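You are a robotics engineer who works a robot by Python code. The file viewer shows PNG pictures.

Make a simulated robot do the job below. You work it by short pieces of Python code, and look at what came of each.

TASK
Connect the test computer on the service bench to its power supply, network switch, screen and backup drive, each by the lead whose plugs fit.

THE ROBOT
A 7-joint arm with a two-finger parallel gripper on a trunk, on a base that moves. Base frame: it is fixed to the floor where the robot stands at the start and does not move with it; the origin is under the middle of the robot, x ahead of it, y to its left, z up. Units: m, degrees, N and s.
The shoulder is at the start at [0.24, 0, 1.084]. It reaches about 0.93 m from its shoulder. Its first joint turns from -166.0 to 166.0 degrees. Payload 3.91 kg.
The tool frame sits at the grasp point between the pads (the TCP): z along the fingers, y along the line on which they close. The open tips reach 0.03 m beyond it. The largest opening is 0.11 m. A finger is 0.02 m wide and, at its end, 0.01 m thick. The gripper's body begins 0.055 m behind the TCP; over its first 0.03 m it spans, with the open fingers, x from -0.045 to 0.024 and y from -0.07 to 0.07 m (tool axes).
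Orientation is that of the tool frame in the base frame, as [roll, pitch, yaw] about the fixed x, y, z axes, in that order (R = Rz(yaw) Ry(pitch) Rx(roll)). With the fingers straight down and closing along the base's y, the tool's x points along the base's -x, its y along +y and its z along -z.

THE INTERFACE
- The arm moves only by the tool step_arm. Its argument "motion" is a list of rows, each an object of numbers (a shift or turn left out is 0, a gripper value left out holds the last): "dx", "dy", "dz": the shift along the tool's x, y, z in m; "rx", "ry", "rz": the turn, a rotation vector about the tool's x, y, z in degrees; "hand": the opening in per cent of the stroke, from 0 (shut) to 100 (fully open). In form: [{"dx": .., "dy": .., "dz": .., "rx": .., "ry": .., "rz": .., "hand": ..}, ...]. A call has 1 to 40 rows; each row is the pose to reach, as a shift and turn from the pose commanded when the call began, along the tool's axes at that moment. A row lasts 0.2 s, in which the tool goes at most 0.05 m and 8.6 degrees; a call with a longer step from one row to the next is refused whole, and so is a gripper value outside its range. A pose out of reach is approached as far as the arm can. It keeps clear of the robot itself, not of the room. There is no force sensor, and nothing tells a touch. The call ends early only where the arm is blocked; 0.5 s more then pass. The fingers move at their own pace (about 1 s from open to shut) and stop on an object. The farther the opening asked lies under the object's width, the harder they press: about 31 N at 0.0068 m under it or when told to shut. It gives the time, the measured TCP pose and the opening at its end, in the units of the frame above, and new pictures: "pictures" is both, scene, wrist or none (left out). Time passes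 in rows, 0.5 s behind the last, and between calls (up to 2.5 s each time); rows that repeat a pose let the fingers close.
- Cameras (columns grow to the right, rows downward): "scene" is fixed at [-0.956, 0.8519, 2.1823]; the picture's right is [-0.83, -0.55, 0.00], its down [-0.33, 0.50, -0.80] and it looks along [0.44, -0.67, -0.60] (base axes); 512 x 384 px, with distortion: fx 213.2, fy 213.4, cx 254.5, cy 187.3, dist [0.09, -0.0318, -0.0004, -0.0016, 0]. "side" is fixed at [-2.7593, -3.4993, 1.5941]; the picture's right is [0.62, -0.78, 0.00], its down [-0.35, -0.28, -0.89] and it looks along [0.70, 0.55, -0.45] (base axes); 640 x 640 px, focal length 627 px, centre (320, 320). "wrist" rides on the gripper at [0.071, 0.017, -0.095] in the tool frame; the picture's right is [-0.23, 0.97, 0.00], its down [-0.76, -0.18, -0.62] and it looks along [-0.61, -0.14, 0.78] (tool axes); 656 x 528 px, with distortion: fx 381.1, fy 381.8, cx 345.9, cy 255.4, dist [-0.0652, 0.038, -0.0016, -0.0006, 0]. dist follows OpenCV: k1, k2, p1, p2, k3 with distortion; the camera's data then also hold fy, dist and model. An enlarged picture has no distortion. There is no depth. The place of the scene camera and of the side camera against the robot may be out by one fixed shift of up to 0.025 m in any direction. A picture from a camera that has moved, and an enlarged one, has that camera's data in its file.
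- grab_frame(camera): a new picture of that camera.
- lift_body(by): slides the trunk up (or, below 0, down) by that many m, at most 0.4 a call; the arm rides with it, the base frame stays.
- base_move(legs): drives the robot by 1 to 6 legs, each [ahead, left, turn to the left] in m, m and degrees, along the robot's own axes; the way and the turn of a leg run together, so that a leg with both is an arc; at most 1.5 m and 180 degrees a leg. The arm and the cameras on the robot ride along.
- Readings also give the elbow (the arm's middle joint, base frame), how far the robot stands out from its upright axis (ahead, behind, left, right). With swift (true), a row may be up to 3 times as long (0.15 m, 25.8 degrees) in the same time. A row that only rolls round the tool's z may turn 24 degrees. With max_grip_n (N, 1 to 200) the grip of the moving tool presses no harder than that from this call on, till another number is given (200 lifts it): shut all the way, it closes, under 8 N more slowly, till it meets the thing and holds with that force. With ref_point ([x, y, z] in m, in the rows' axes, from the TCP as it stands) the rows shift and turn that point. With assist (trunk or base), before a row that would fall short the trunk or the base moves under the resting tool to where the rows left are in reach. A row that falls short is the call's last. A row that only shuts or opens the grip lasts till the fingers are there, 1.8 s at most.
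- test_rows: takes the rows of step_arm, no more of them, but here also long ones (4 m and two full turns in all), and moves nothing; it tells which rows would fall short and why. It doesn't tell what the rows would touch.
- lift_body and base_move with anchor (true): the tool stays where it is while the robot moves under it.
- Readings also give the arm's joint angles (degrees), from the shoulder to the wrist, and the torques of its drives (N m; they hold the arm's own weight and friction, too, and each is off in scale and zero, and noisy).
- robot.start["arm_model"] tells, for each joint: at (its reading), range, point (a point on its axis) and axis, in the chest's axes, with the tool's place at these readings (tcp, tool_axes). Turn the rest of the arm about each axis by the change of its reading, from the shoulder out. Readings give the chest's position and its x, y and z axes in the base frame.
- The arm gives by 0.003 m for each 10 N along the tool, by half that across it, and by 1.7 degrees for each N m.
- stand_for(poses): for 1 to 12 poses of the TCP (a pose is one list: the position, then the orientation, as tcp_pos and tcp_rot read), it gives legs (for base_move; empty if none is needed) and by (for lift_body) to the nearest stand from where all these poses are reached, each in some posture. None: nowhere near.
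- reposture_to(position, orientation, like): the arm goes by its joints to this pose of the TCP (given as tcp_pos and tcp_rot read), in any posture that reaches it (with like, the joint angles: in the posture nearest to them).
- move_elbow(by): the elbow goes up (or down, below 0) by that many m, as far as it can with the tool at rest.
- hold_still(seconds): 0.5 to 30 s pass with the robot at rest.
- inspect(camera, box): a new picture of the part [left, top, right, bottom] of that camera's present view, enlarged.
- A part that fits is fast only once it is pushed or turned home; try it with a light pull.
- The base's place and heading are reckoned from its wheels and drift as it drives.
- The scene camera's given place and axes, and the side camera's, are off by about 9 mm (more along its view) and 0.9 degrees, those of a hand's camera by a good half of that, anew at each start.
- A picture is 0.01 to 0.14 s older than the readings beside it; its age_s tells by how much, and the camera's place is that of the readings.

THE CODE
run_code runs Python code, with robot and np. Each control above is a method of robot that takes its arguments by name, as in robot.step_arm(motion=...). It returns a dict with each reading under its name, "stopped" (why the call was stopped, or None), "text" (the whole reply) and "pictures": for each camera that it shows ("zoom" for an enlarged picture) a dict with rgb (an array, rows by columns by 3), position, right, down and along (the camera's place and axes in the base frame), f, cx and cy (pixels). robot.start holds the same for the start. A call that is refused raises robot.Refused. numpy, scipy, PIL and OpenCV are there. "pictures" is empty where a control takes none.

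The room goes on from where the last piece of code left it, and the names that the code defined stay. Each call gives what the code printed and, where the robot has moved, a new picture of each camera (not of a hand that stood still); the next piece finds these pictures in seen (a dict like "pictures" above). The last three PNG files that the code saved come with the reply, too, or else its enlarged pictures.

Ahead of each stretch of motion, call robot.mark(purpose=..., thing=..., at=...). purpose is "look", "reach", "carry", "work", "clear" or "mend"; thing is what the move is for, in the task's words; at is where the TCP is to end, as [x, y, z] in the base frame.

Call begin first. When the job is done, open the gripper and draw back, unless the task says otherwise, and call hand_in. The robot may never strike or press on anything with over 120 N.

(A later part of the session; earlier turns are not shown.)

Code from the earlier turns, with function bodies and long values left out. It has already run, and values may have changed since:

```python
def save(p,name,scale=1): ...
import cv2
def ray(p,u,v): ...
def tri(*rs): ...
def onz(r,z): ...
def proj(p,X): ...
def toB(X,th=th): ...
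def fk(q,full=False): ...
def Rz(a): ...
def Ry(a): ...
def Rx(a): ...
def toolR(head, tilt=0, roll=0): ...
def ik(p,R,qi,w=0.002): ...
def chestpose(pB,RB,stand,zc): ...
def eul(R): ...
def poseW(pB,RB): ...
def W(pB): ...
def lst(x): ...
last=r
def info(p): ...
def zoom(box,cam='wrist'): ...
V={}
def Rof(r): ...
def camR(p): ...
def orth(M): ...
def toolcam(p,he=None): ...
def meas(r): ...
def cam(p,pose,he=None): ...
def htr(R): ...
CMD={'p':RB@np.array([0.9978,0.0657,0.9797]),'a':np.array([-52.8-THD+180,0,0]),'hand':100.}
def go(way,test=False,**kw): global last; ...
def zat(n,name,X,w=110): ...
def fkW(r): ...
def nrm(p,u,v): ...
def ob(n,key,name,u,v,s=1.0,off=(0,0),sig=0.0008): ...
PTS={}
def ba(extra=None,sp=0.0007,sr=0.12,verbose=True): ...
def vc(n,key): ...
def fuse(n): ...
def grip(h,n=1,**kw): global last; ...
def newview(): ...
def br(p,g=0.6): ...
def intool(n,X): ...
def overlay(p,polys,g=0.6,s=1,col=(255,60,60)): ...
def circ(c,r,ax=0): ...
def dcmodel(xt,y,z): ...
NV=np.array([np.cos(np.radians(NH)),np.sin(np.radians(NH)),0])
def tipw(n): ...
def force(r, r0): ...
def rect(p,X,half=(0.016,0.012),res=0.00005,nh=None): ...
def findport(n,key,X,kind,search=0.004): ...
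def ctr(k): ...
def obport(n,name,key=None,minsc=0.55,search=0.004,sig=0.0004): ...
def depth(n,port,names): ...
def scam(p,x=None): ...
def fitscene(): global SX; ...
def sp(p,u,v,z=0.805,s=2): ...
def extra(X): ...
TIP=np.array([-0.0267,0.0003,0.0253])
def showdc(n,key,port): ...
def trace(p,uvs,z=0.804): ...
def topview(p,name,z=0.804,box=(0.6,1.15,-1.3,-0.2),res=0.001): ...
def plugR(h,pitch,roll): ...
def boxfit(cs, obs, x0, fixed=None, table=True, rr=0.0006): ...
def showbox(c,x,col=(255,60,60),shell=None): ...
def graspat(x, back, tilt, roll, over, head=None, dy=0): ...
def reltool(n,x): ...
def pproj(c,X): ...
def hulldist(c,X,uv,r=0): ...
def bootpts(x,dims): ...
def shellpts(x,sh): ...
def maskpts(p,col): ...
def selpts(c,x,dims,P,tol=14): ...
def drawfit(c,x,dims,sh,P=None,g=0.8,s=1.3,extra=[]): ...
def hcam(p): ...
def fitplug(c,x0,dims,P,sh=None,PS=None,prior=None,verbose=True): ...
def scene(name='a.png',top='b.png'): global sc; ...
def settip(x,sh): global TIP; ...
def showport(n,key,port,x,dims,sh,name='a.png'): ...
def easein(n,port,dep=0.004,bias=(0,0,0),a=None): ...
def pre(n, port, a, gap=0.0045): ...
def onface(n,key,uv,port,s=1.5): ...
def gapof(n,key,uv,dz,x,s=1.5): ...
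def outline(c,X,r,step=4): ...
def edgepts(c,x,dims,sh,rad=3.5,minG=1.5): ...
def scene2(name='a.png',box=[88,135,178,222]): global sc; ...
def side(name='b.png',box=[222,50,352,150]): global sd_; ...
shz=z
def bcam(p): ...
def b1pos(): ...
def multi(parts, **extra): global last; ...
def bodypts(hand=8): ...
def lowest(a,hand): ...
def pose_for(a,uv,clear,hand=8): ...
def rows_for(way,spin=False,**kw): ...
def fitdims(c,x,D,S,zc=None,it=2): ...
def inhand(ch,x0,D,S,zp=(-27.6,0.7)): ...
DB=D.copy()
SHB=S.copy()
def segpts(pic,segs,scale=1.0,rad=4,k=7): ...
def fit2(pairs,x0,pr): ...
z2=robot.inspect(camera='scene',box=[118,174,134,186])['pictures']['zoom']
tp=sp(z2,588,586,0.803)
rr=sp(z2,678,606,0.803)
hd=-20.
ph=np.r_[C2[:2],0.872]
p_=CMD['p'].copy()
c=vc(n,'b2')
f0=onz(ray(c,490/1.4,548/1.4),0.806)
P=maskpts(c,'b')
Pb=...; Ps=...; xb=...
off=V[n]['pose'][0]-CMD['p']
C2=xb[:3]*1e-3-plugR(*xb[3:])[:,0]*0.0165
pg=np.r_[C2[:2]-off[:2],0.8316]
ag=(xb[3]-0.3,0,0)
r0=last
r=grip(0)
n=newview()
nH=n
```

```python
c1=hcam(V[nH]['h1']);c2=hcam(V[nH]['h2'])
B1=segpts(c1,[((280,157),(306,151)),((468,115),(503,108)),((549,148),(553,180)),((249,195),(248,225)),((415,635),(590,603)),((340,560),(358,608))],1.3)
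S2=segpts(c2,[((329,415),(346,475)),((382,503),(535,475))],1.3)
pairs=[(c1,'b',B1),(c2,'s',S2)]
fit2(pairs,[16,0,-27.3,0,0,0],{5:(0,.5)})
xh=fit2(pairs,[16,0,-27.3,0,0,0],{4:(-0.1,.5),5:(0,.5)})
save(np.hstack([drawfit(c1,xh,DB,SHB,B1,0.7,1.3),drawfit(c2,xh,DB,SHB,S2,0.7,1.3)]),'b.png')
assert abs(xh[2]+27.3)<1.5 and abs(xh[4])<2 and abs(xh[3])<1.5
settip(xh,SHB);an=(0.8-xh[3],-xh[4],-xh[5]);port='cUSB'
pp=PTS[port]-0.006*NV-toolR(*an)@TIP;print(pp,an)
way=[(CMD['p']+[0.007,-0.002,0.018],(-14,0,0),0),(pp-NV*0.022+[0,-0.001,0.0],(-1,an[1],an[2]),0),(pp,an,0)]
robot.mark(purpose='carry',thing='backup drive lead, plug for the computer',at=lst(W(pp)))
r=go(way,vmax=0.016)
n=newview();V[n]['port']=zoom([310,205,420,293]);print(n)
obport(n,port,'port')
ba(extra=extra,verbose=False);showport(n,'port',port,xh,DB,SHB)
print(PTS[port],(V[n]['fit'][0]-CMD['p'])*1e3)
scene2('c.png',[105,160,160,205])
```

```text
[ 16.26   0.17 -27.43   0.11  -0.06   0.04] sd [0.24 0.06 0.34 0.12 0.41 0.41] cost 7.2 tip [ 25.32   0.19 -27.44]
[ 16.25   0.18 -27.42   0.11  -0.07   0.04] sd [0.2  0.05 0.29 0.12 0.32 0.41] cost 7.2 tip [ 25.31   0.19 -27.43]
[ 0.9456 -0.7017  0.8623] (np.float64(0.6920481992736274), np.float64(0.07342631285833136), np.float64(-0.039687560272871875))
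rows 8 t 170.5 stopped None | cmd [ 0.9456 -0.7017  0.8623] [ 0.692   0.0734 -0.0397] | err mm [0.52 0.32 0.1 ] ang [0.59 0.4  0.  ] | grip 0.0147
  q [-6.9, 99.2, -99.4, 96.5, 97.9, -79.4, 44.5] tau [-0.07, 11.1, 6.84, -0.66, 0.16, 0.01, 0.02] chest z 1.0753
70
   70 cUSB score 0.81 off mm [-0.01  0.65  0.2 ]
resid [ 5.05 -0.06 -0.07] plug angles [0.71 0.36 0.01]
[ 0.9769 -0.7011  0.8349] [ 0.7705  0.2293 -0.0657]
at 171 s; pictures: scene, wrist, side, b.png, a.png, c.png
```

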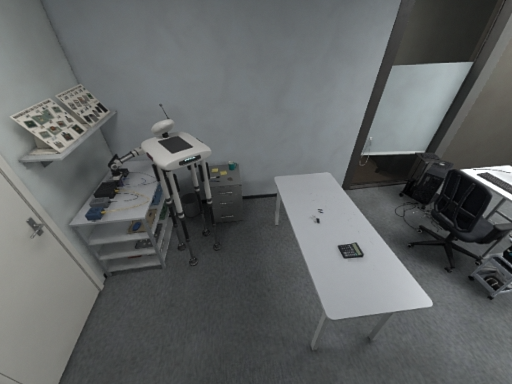

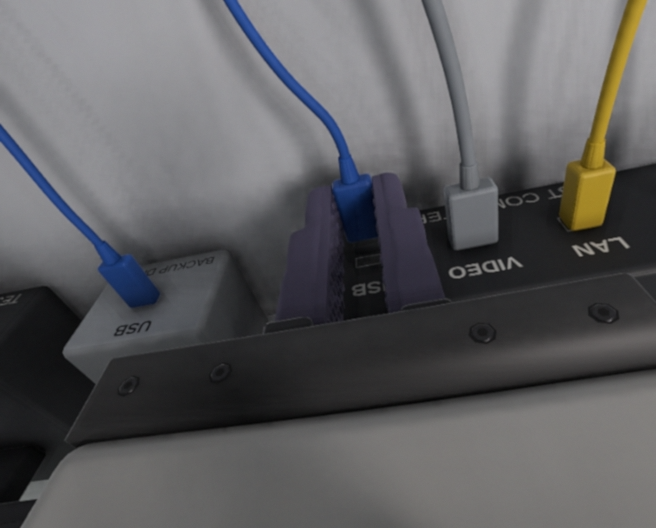

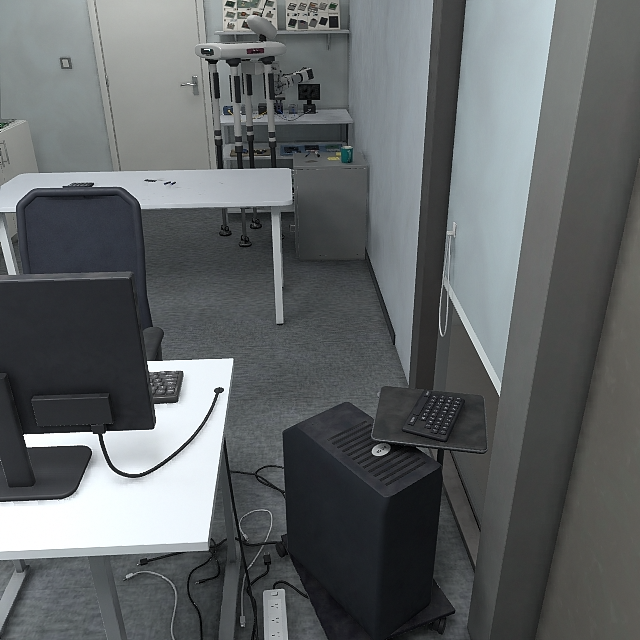

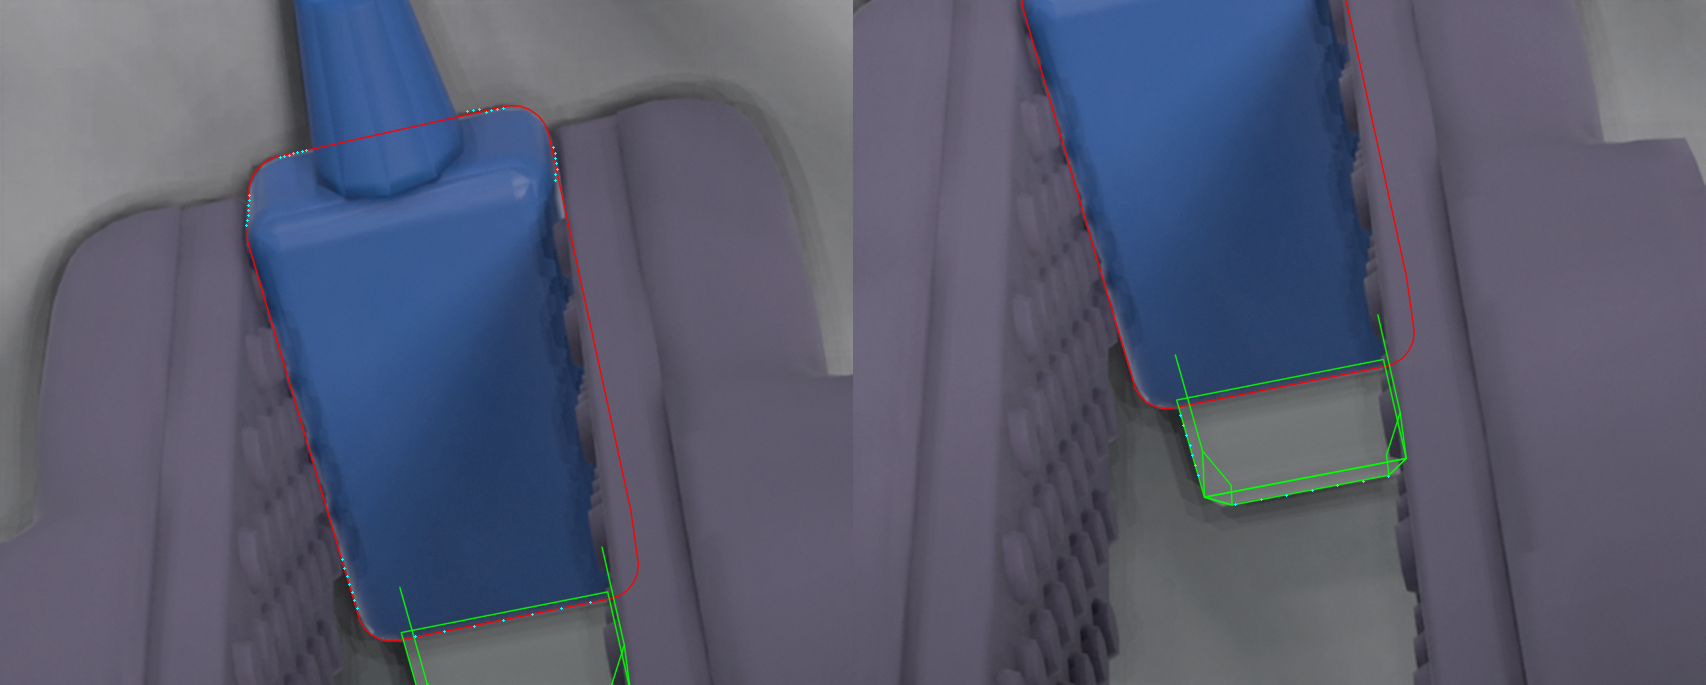

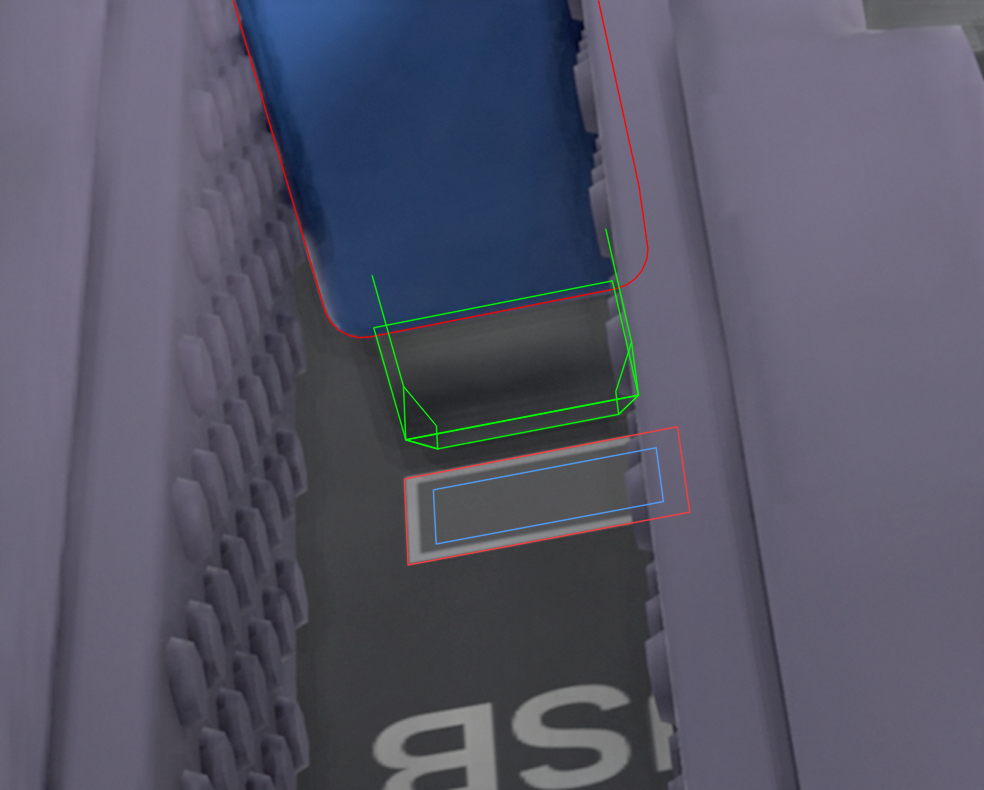

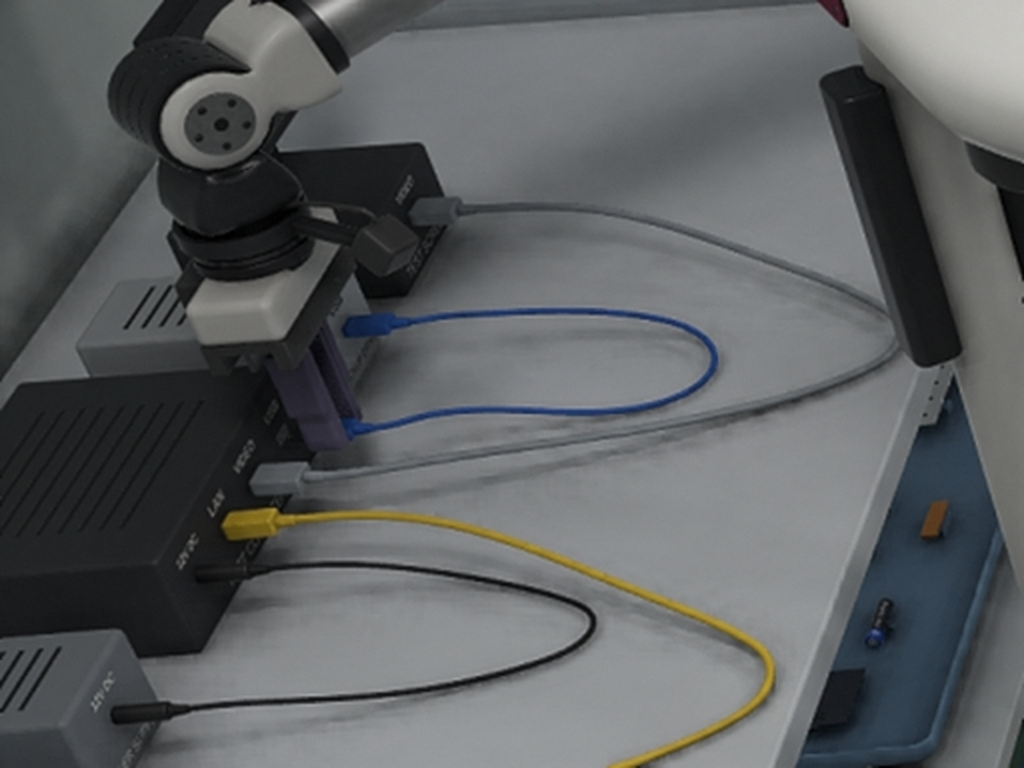

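```python
robot.mark(purpose='work',thing='backup drive lead, into the computer',at=lst(W(CMD['p']+NV*0.0143)))
r0=last
r=easein(n,port,0.004,bias=(0,-0.0001,0));print('F',force(r,r0))
n=newview();V[n]['port']=zoom([310,205,420,293])
obport(n,port,'port',minsc=0.5)
ba(extra=extra,verbose=False);save(br(V[n]['port'],0.55),'b.png',1.5)
if 'fit' in V[n]: showport(n,'port',port,xh,DB,SHB);print((V[n]['fit'][0]-CMD['p'])*1e3)
```

```text
rows 4 t 171.6 stopped None | cmd [ 0.9546 -0.7018  0.8622] [ 0.692   0.0734 -0.0397] | err mm [-1.12  0.86  1.18] ang [0.59 0.1  0.  ] | grip 0.0147
  q [-8.0, 98.9, -99.4, 94.5, 98.2, -80.0, 43.5] tau [-0.07, 11.19, 7.28, -1.99, -0.59, 0.66, 0.07] chest z 1.0753
F [ 4.4 -0.3 -1.2]
   71 cUSB score 0.61 off mm [-0.01  0.5   0.75]
resid [-2.16 -0.25 -0.12] plug angles [0.72 0.01 0.  ]
[-0.8957  0.5557  0.2448]
at 172 s; pictures: scene, wrist, side, b.png, a.png
```

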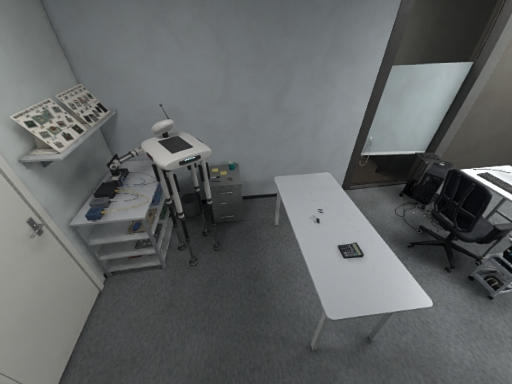

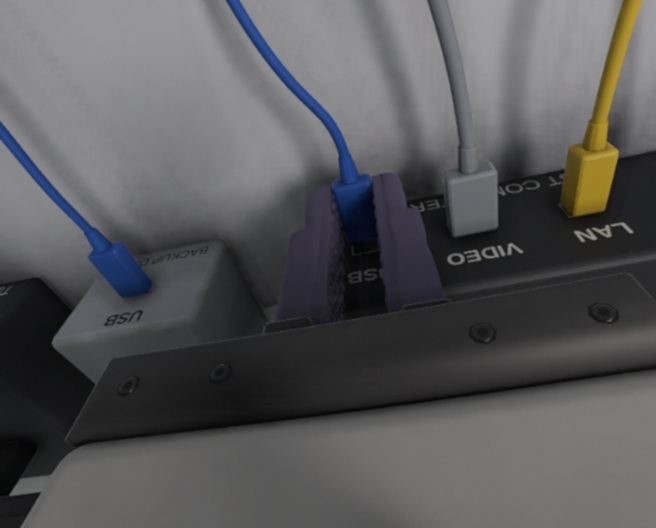

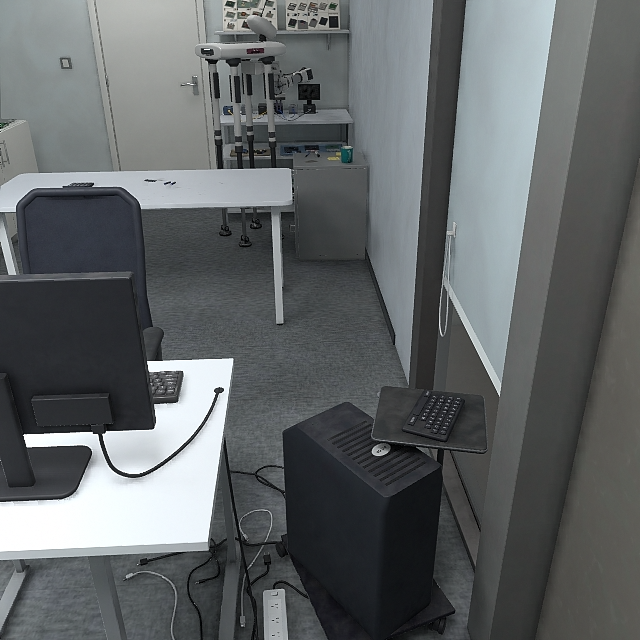

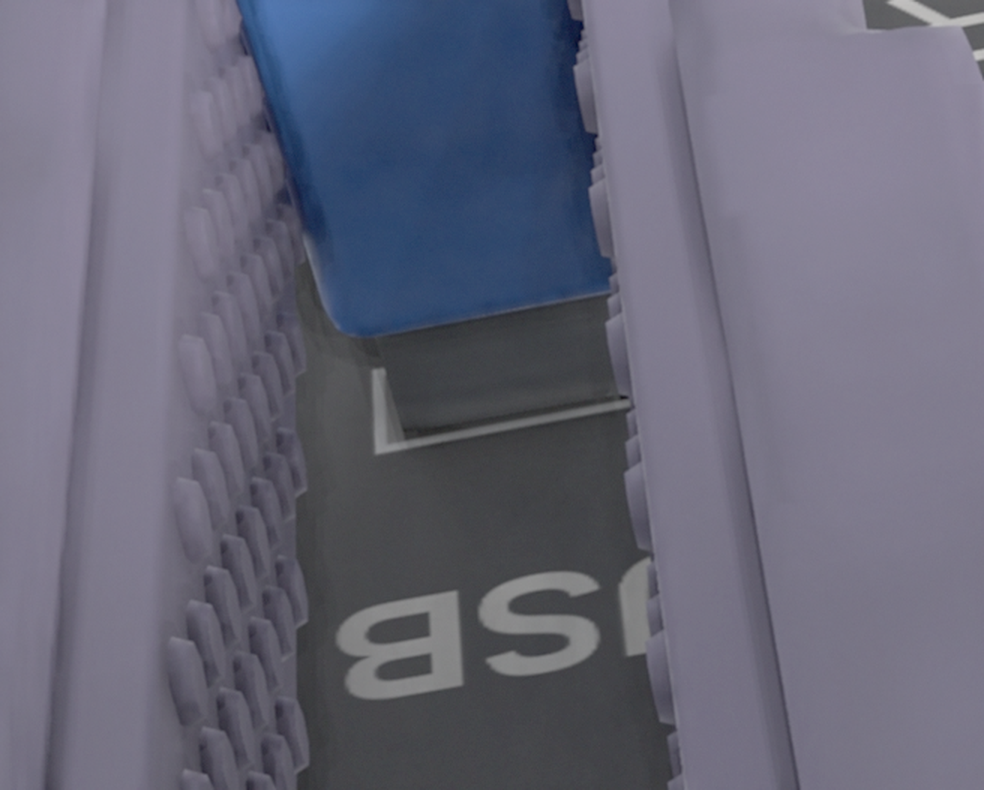

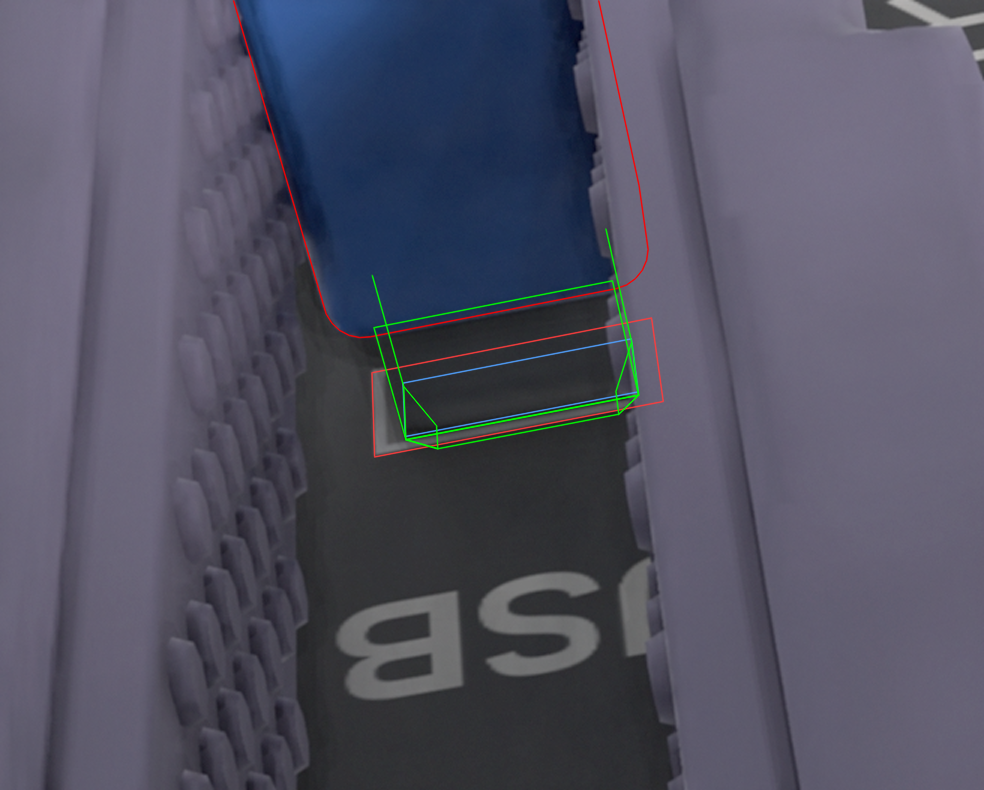

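```python
pA=CMD['p']+[0,-0.0002,0.0001]
r=go([(pA+NV*0.002,None,0),(pA+NV*0.0099,None,0)],vmax=0.003);print('F',force(r,r0))
n=newview();V[n]['port']=zoom([310,205,420,293]);V[n].setdefault('fit',V[n]['pose'])
showport(n,'port',port,xh,DB,SHB);save(br(V[n]['port'],0.55),'b.png',1.5)
```

```text
rows 5 t 172.8 stopped None | cmd [ 0.9645 -0.7019  0.8623] [ 0.692   0.0734 -0.0397] | err mm [-2.68  1.2   0.88] ang [ 0.59 -0.5  -0.1 ] | grip 0.0147
  q [-9.3, 99.5, -100.1, 92.1, 99.6, -80.2, 42.3] tau [-1.13, 12.04, 8.55, -4.22, -1.88, 1.92, -0.01] chest z 1.0733
F [12.4 -0.3 -1.8]
resid [-9.22  0.31 -0.24] plug angles [ 0.61 -0.59 -0.09]
at 173 s; pictures: scene, wrist, side, a.png, b.png
```

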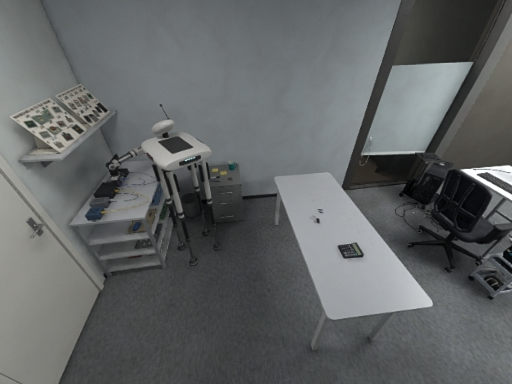

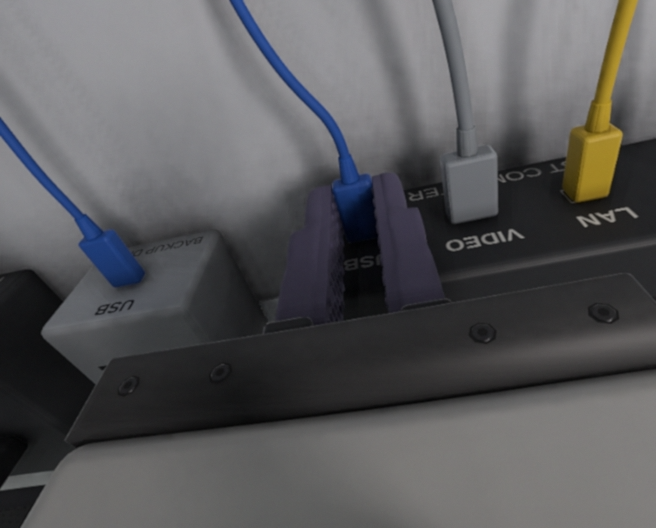

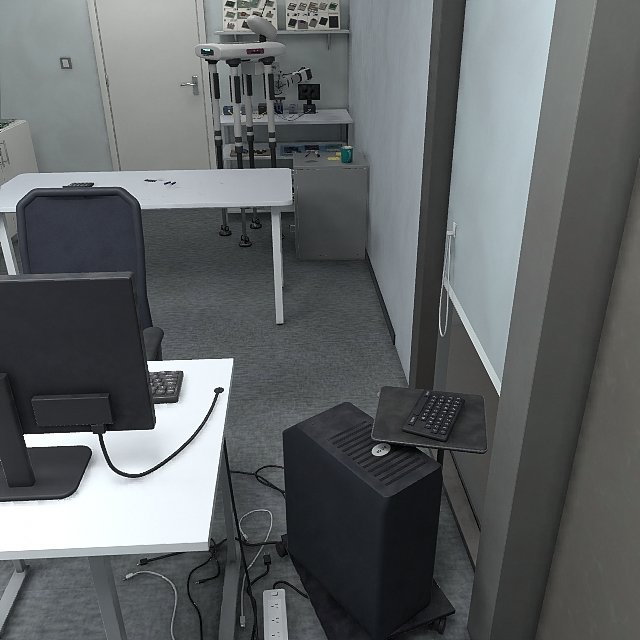

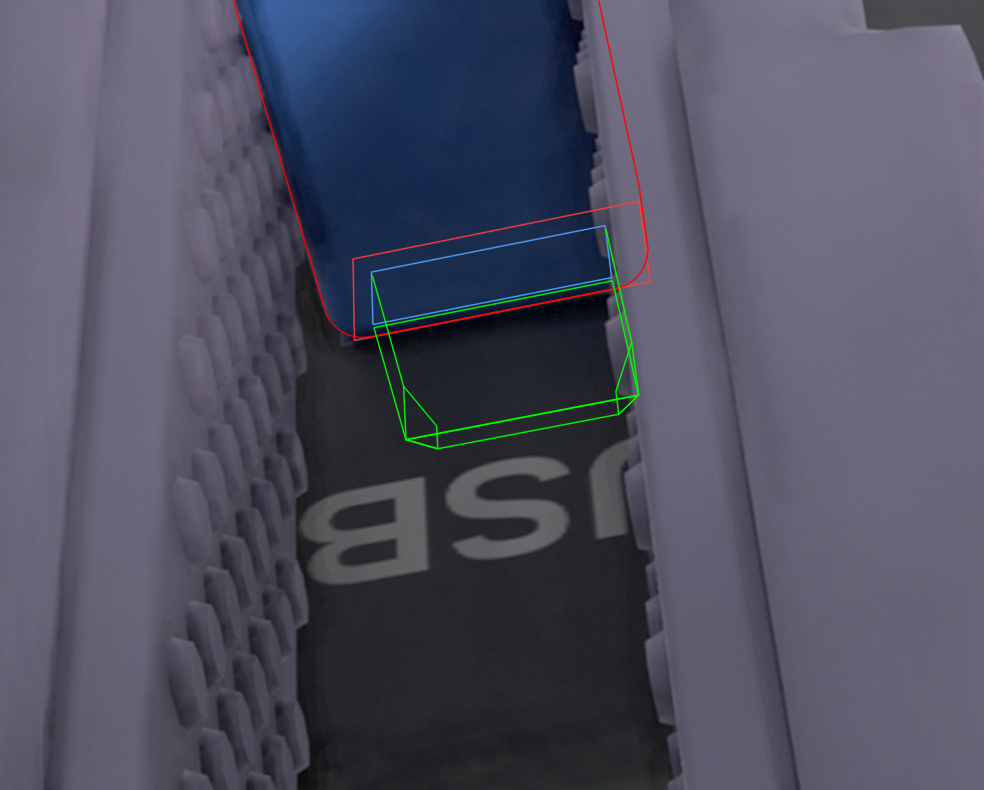

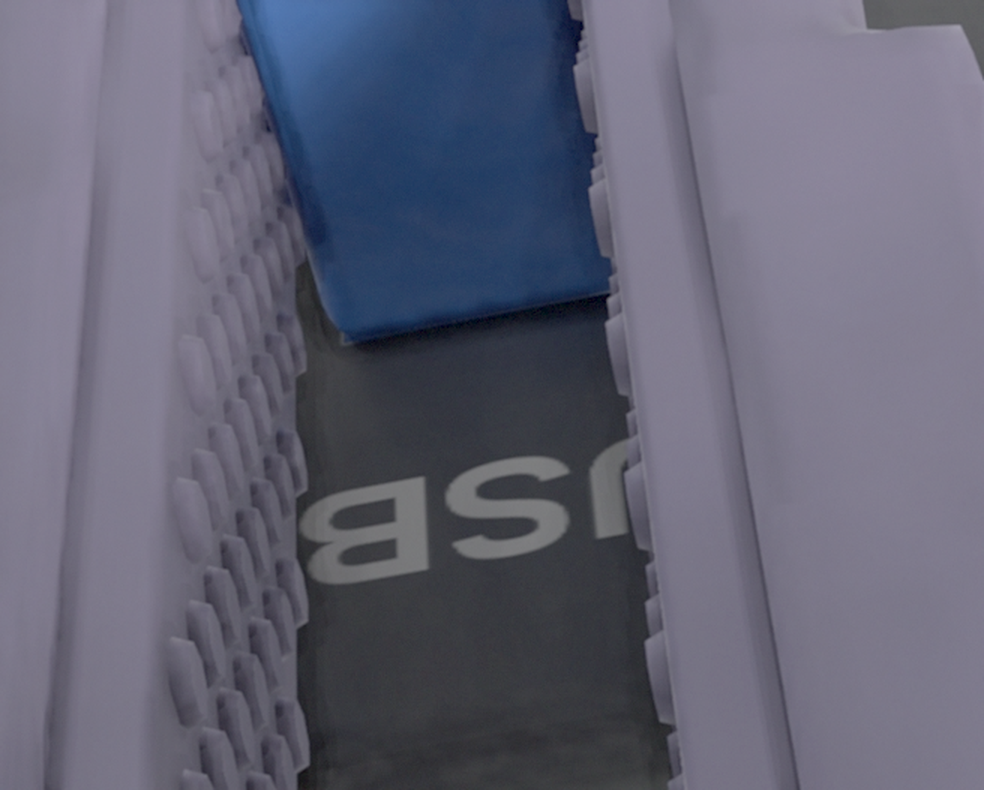

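```python
r=go([(CMD['p']-NV*0.0059,None,0)],vmax=0.004);print('F',force(r,r0))
n=newview();V[n]['port']=zoom([310,205,420,293]);save(br(V[n]['port'],0.55),'b.png',1.5)
```

```text
rows 3 t 173.5 stopped None | cmd [ 0.9586 -0.702   0.8623] [ 0.692   0.0734 -0.0397] | err mm [2.73 1.18 0.58] ang [0.49 0.4  0.  ] | grip 0.0147
  q [-8.6, 99.5, -99.8, 93.4, 98.8, -79.4, 42.9] tau [0.81, 11.58, 7.08, 0.27, 0.44, -0.3, 0.08] chest z 1.0731
F [-2.1 -0.3  1.7]
at 174 s; pictures: scene, wrist, side, b.png
```

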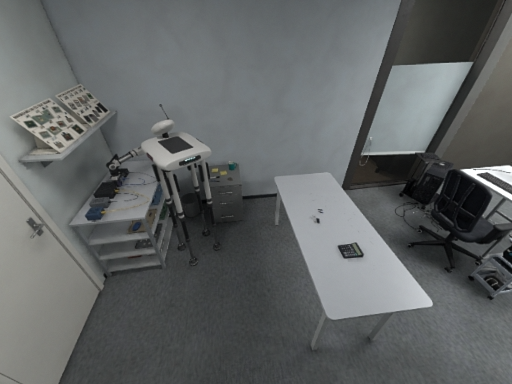

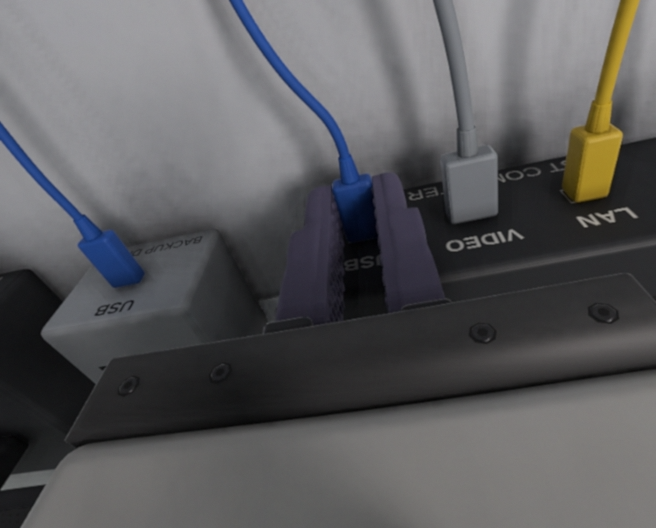

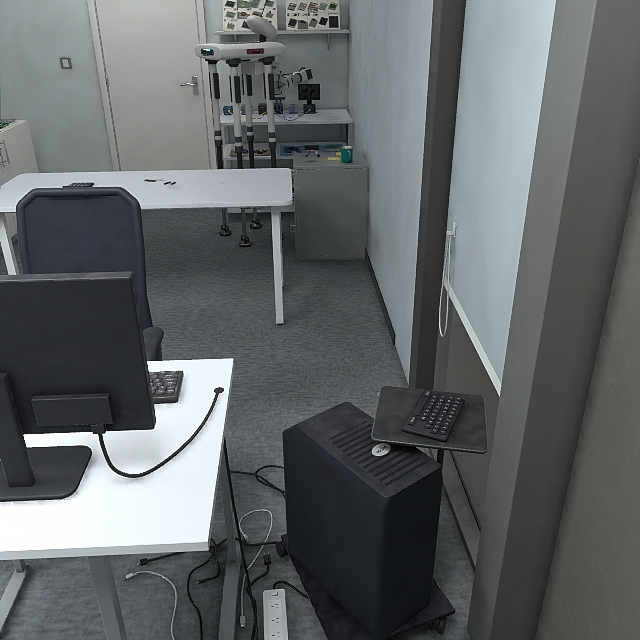

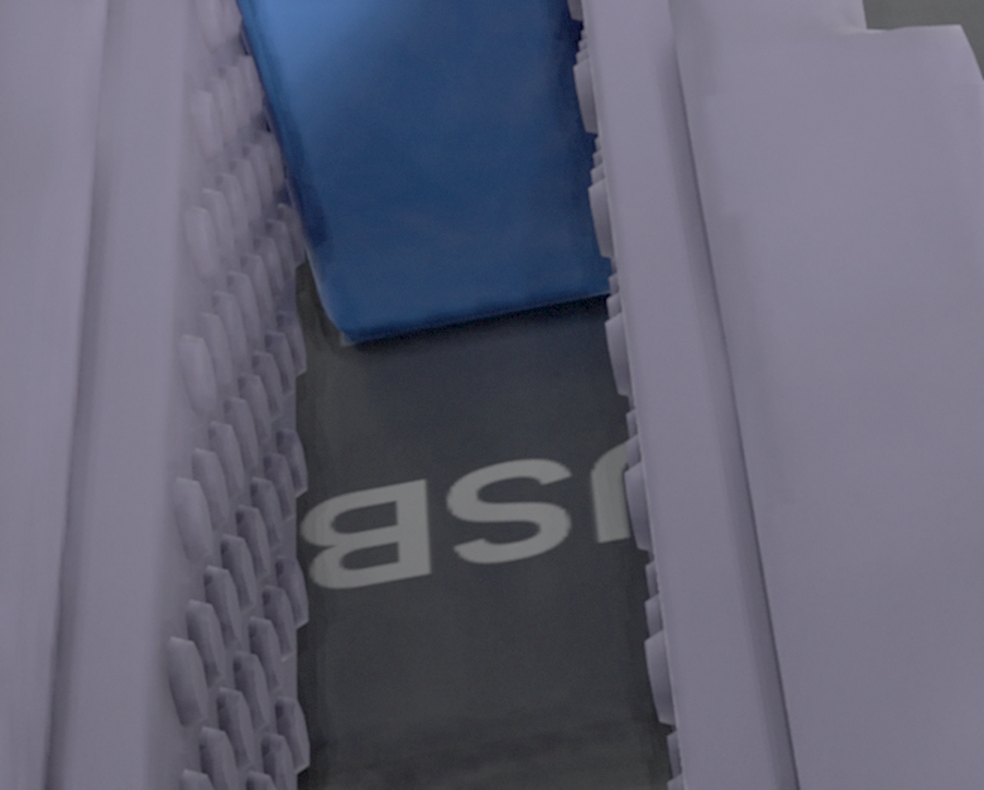

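```python
pe=np.array([0.885,-0.65,1.08])
robot.mark(purpose='clear',thing='backup drive lead, plug in the computer',at=lst(W(pe)))
r=go([(CMD['p']+NV*0.0018,None,21)],hold=1)
p_=CMD['p'].copy()
if r['grip_width']>0.021:
    r=go([(p_+[-0.003,0,0.025],(0,0,0),21),(p_+[-0.02,0.008,0.07],(0,0,0),35),(pe,(0,0,0),100)],vmax=0.035)
n=newview();save(br(V[n]['full'],0.8),'a.png',1.5)
scene2('b.png',[98,168,160,218])
tiles=[]
for nm in('sw','ps','cDC','cLAN','cVID','cUSB','bk','scr'):
    uv=proj(vc(n,'full'),PTS[nm])[0];print(nm,np.round(uv))
    z=zat(n,'F'+nm,PTS[nm]-NV*0.008,w=90);tiles.append(cv2.resize(br(z,0.6),(410,330),interpolation=cv2.INTER_AREA))
save(np.vstack([np.hstack(tiles[:4]),np.hstack(tiles[4:])]),'c.png')
```

```text
rows 3 t 174.7 stopped None | cmd [ 0.9604 -0.7019  0.8623] [ 0.692   0.0734 -0.0397] | err mm [0.77 0.37 0.68] ang [0.89 0.3  0.1 ] | grip 0.0229
  q [-8.8, 99.3, -99.8, 92.8, 98.9, -79.7, 42.2] tau [0.14, 11.21, 7.13, -0.37, 0.17, -0.06, 0.16] chest z 1.0732
rows 9 t 177.0 stopped None | cmd [ 0.885 -0.65   1.08 ] [0. 0. 0.] | err mm [-0.13 -0.49  1.9 ] ang [ 0.09 -0.   -0.1 ] | grip 0.1095
  q [-5.1, 113.6, -77.4, 100.1, 115.5, -97.3, 52.6] tau [0.45, 8.97, 6.45, -1.59, 0.2, -0.09, 0.07] chest z 1.0746
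sw [761.  79.]
ps [589. 120.]
cDC [457. 149.]
cLAN [410. 160.]
cVID [365. 170.]
cUSB [321. 180.]
bk [218. 204.]
scr [110. 229.]
at 177 s; pictures: scene, wrist, side, a.png, b.png, c.png
```

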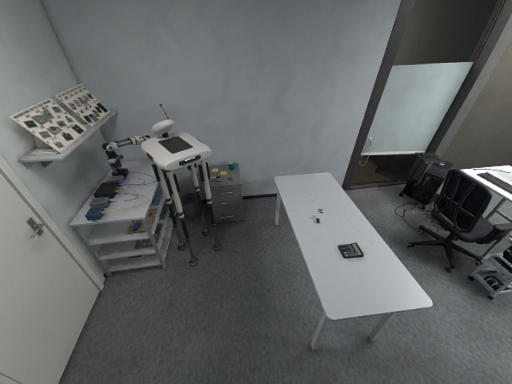

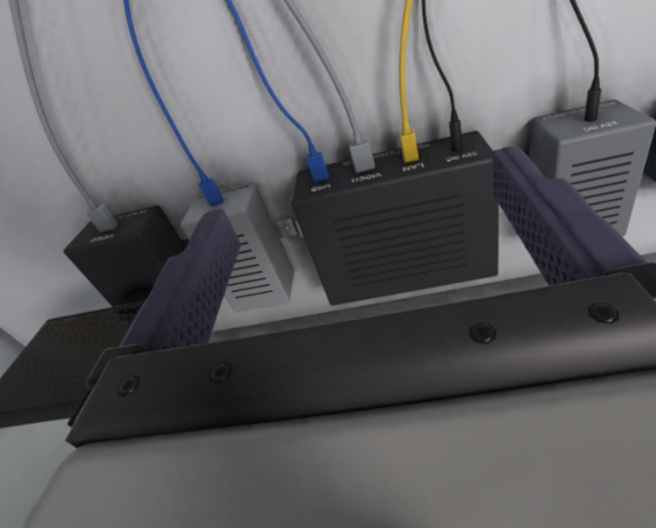

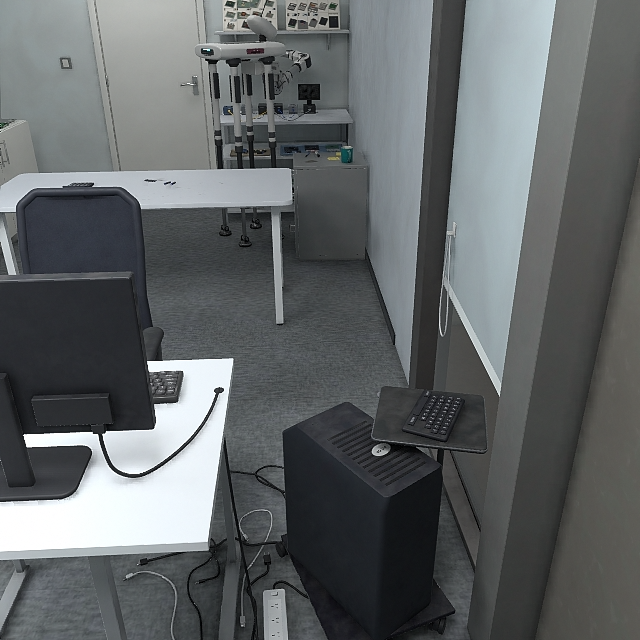

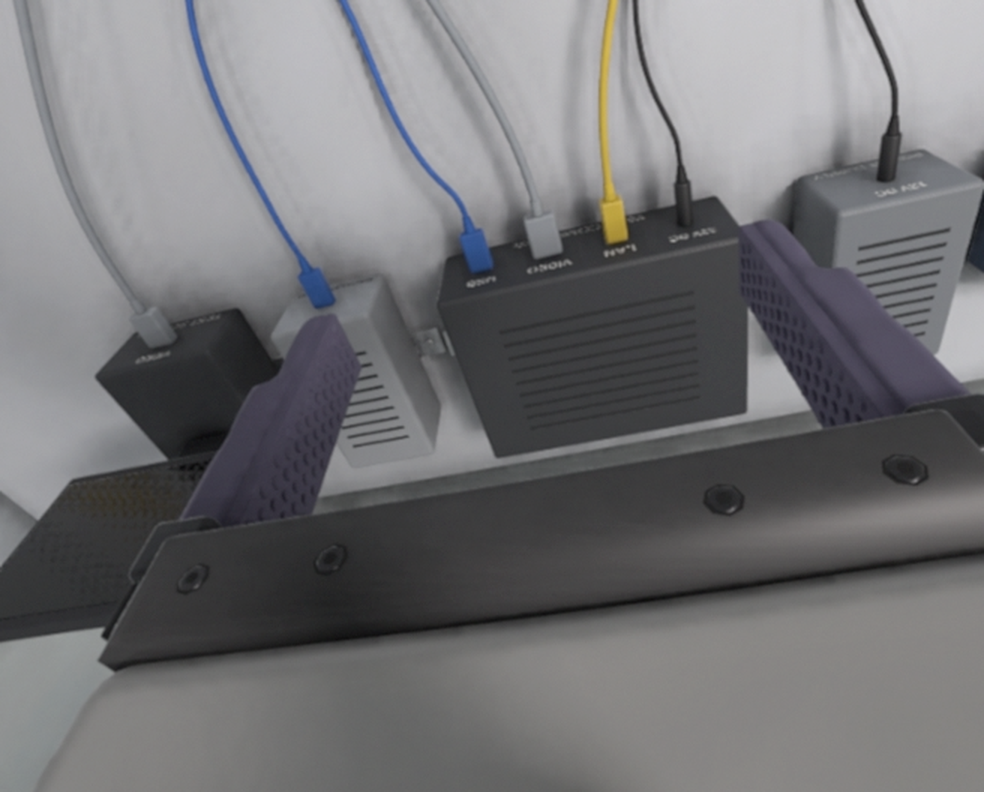

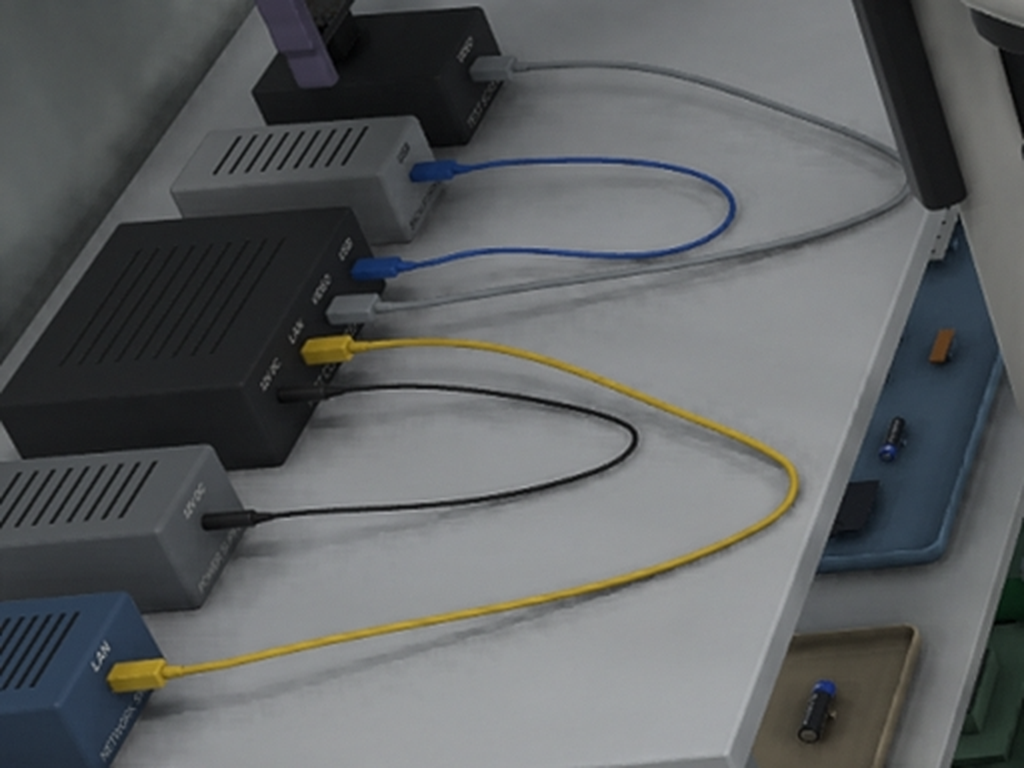

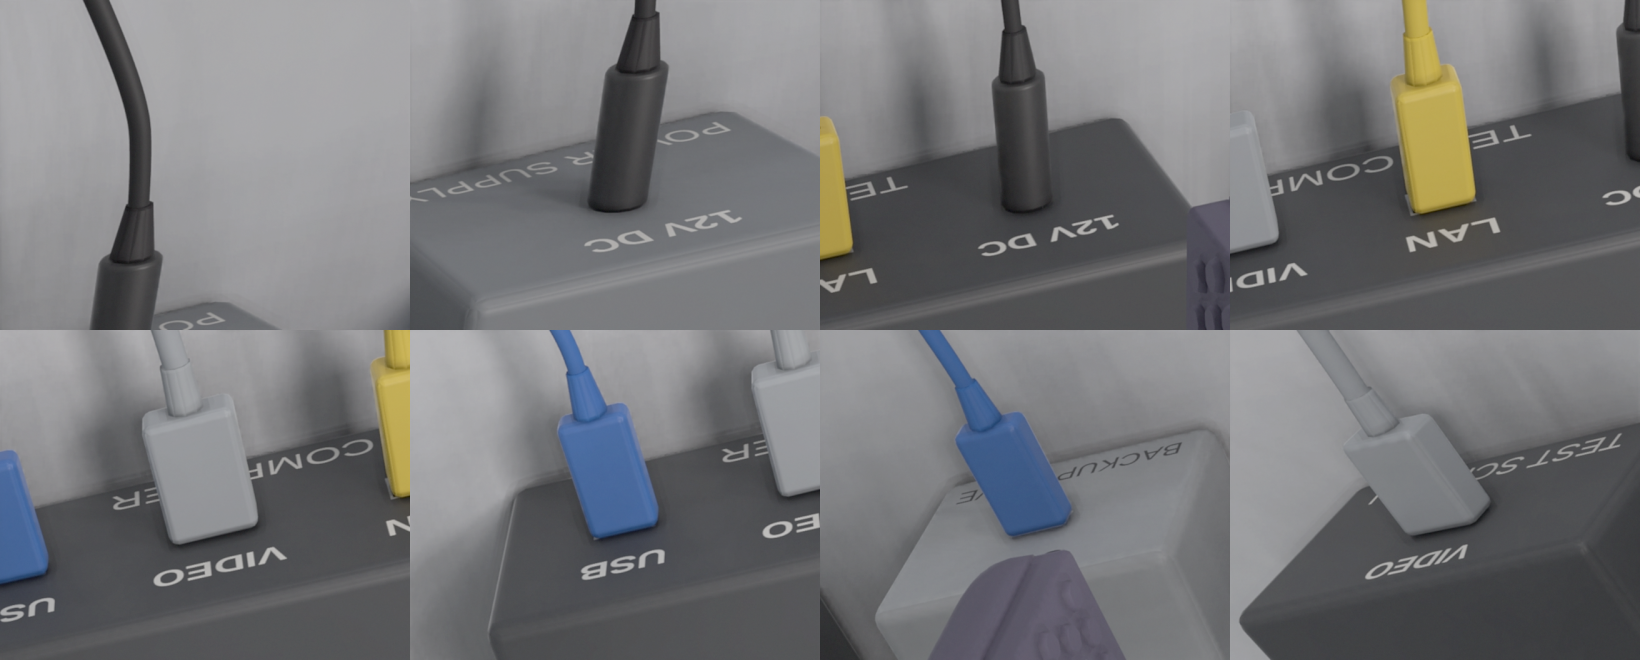

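```python
z=robot.inspect(camera='scene',box=[98,205,114,217])['pictures']['zoom'];save(z,'a.png',2)
z=robot.inspect(camera='scene',box=[0,70,180,205])['pictures']['zoom'];save(np.hstack([shz['rgb'],z['rgb']]),'b.png',1.6)
z=robot.inspect(camera='scene',box=[88,135,178,222])['pictures']['zoom']
A=V[50]['sc']['rgb'][290:384,40:170];B=z['rgb'][290:384,40:170];save(np.hstack([A,B]),'c.png',6)
```

```text
at 177 s; pictures: a.png, b.png, c.png
```

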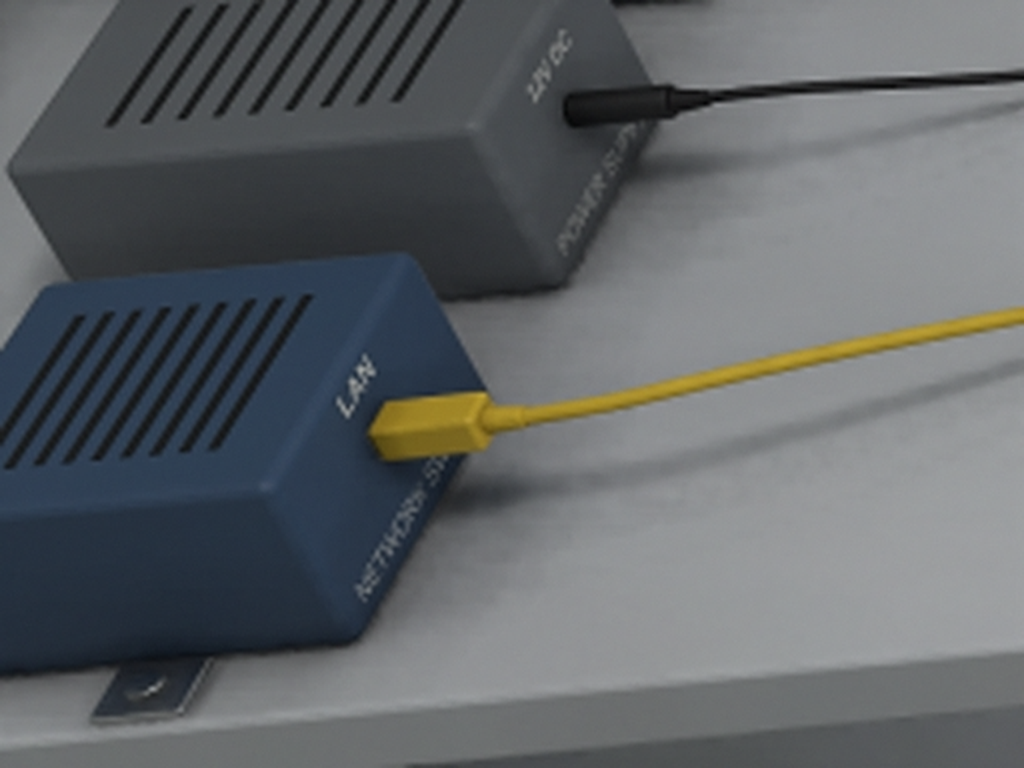

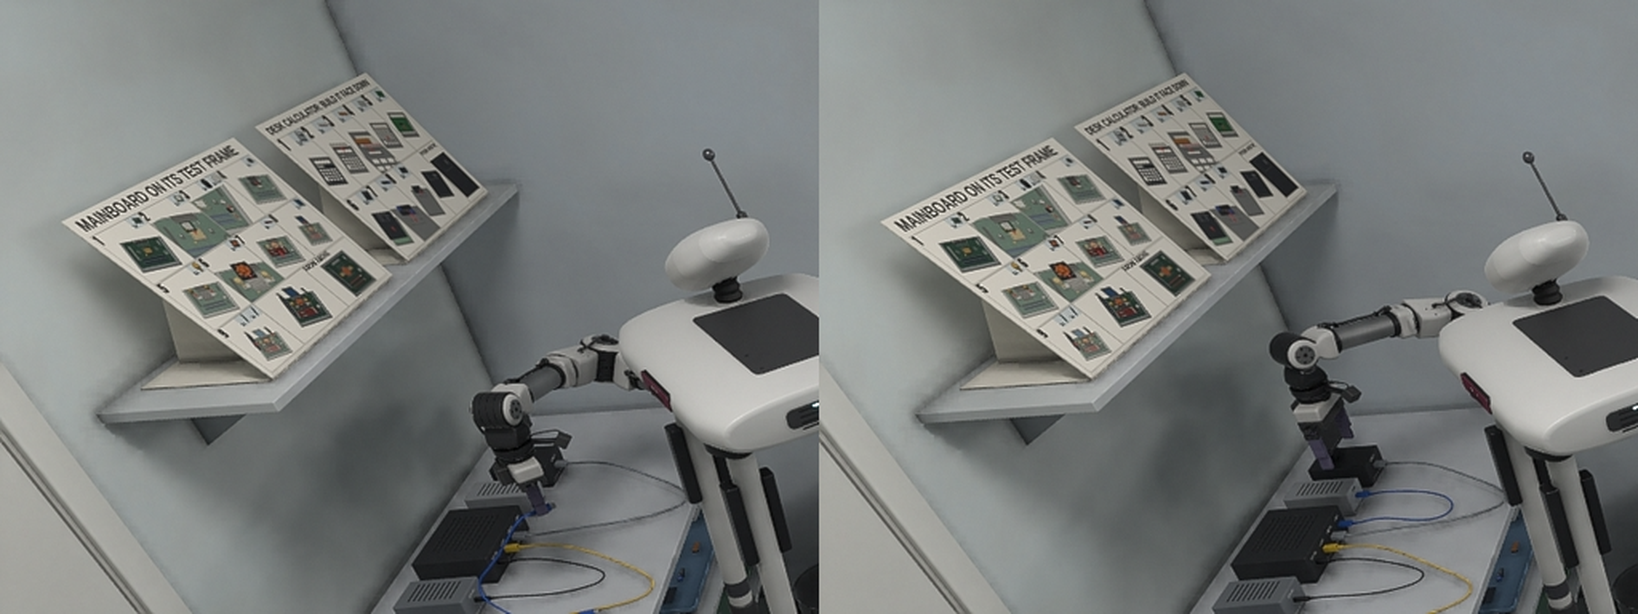

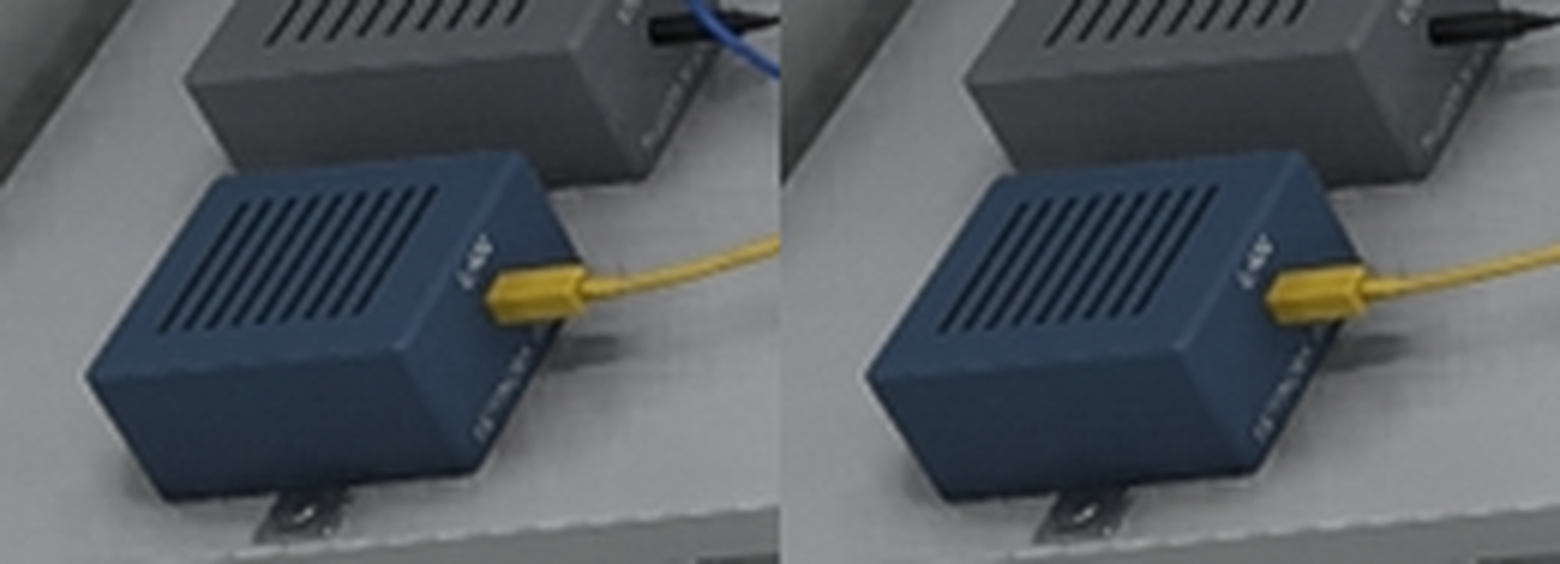

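Request:
hand_in()

```text
Handed in.
```

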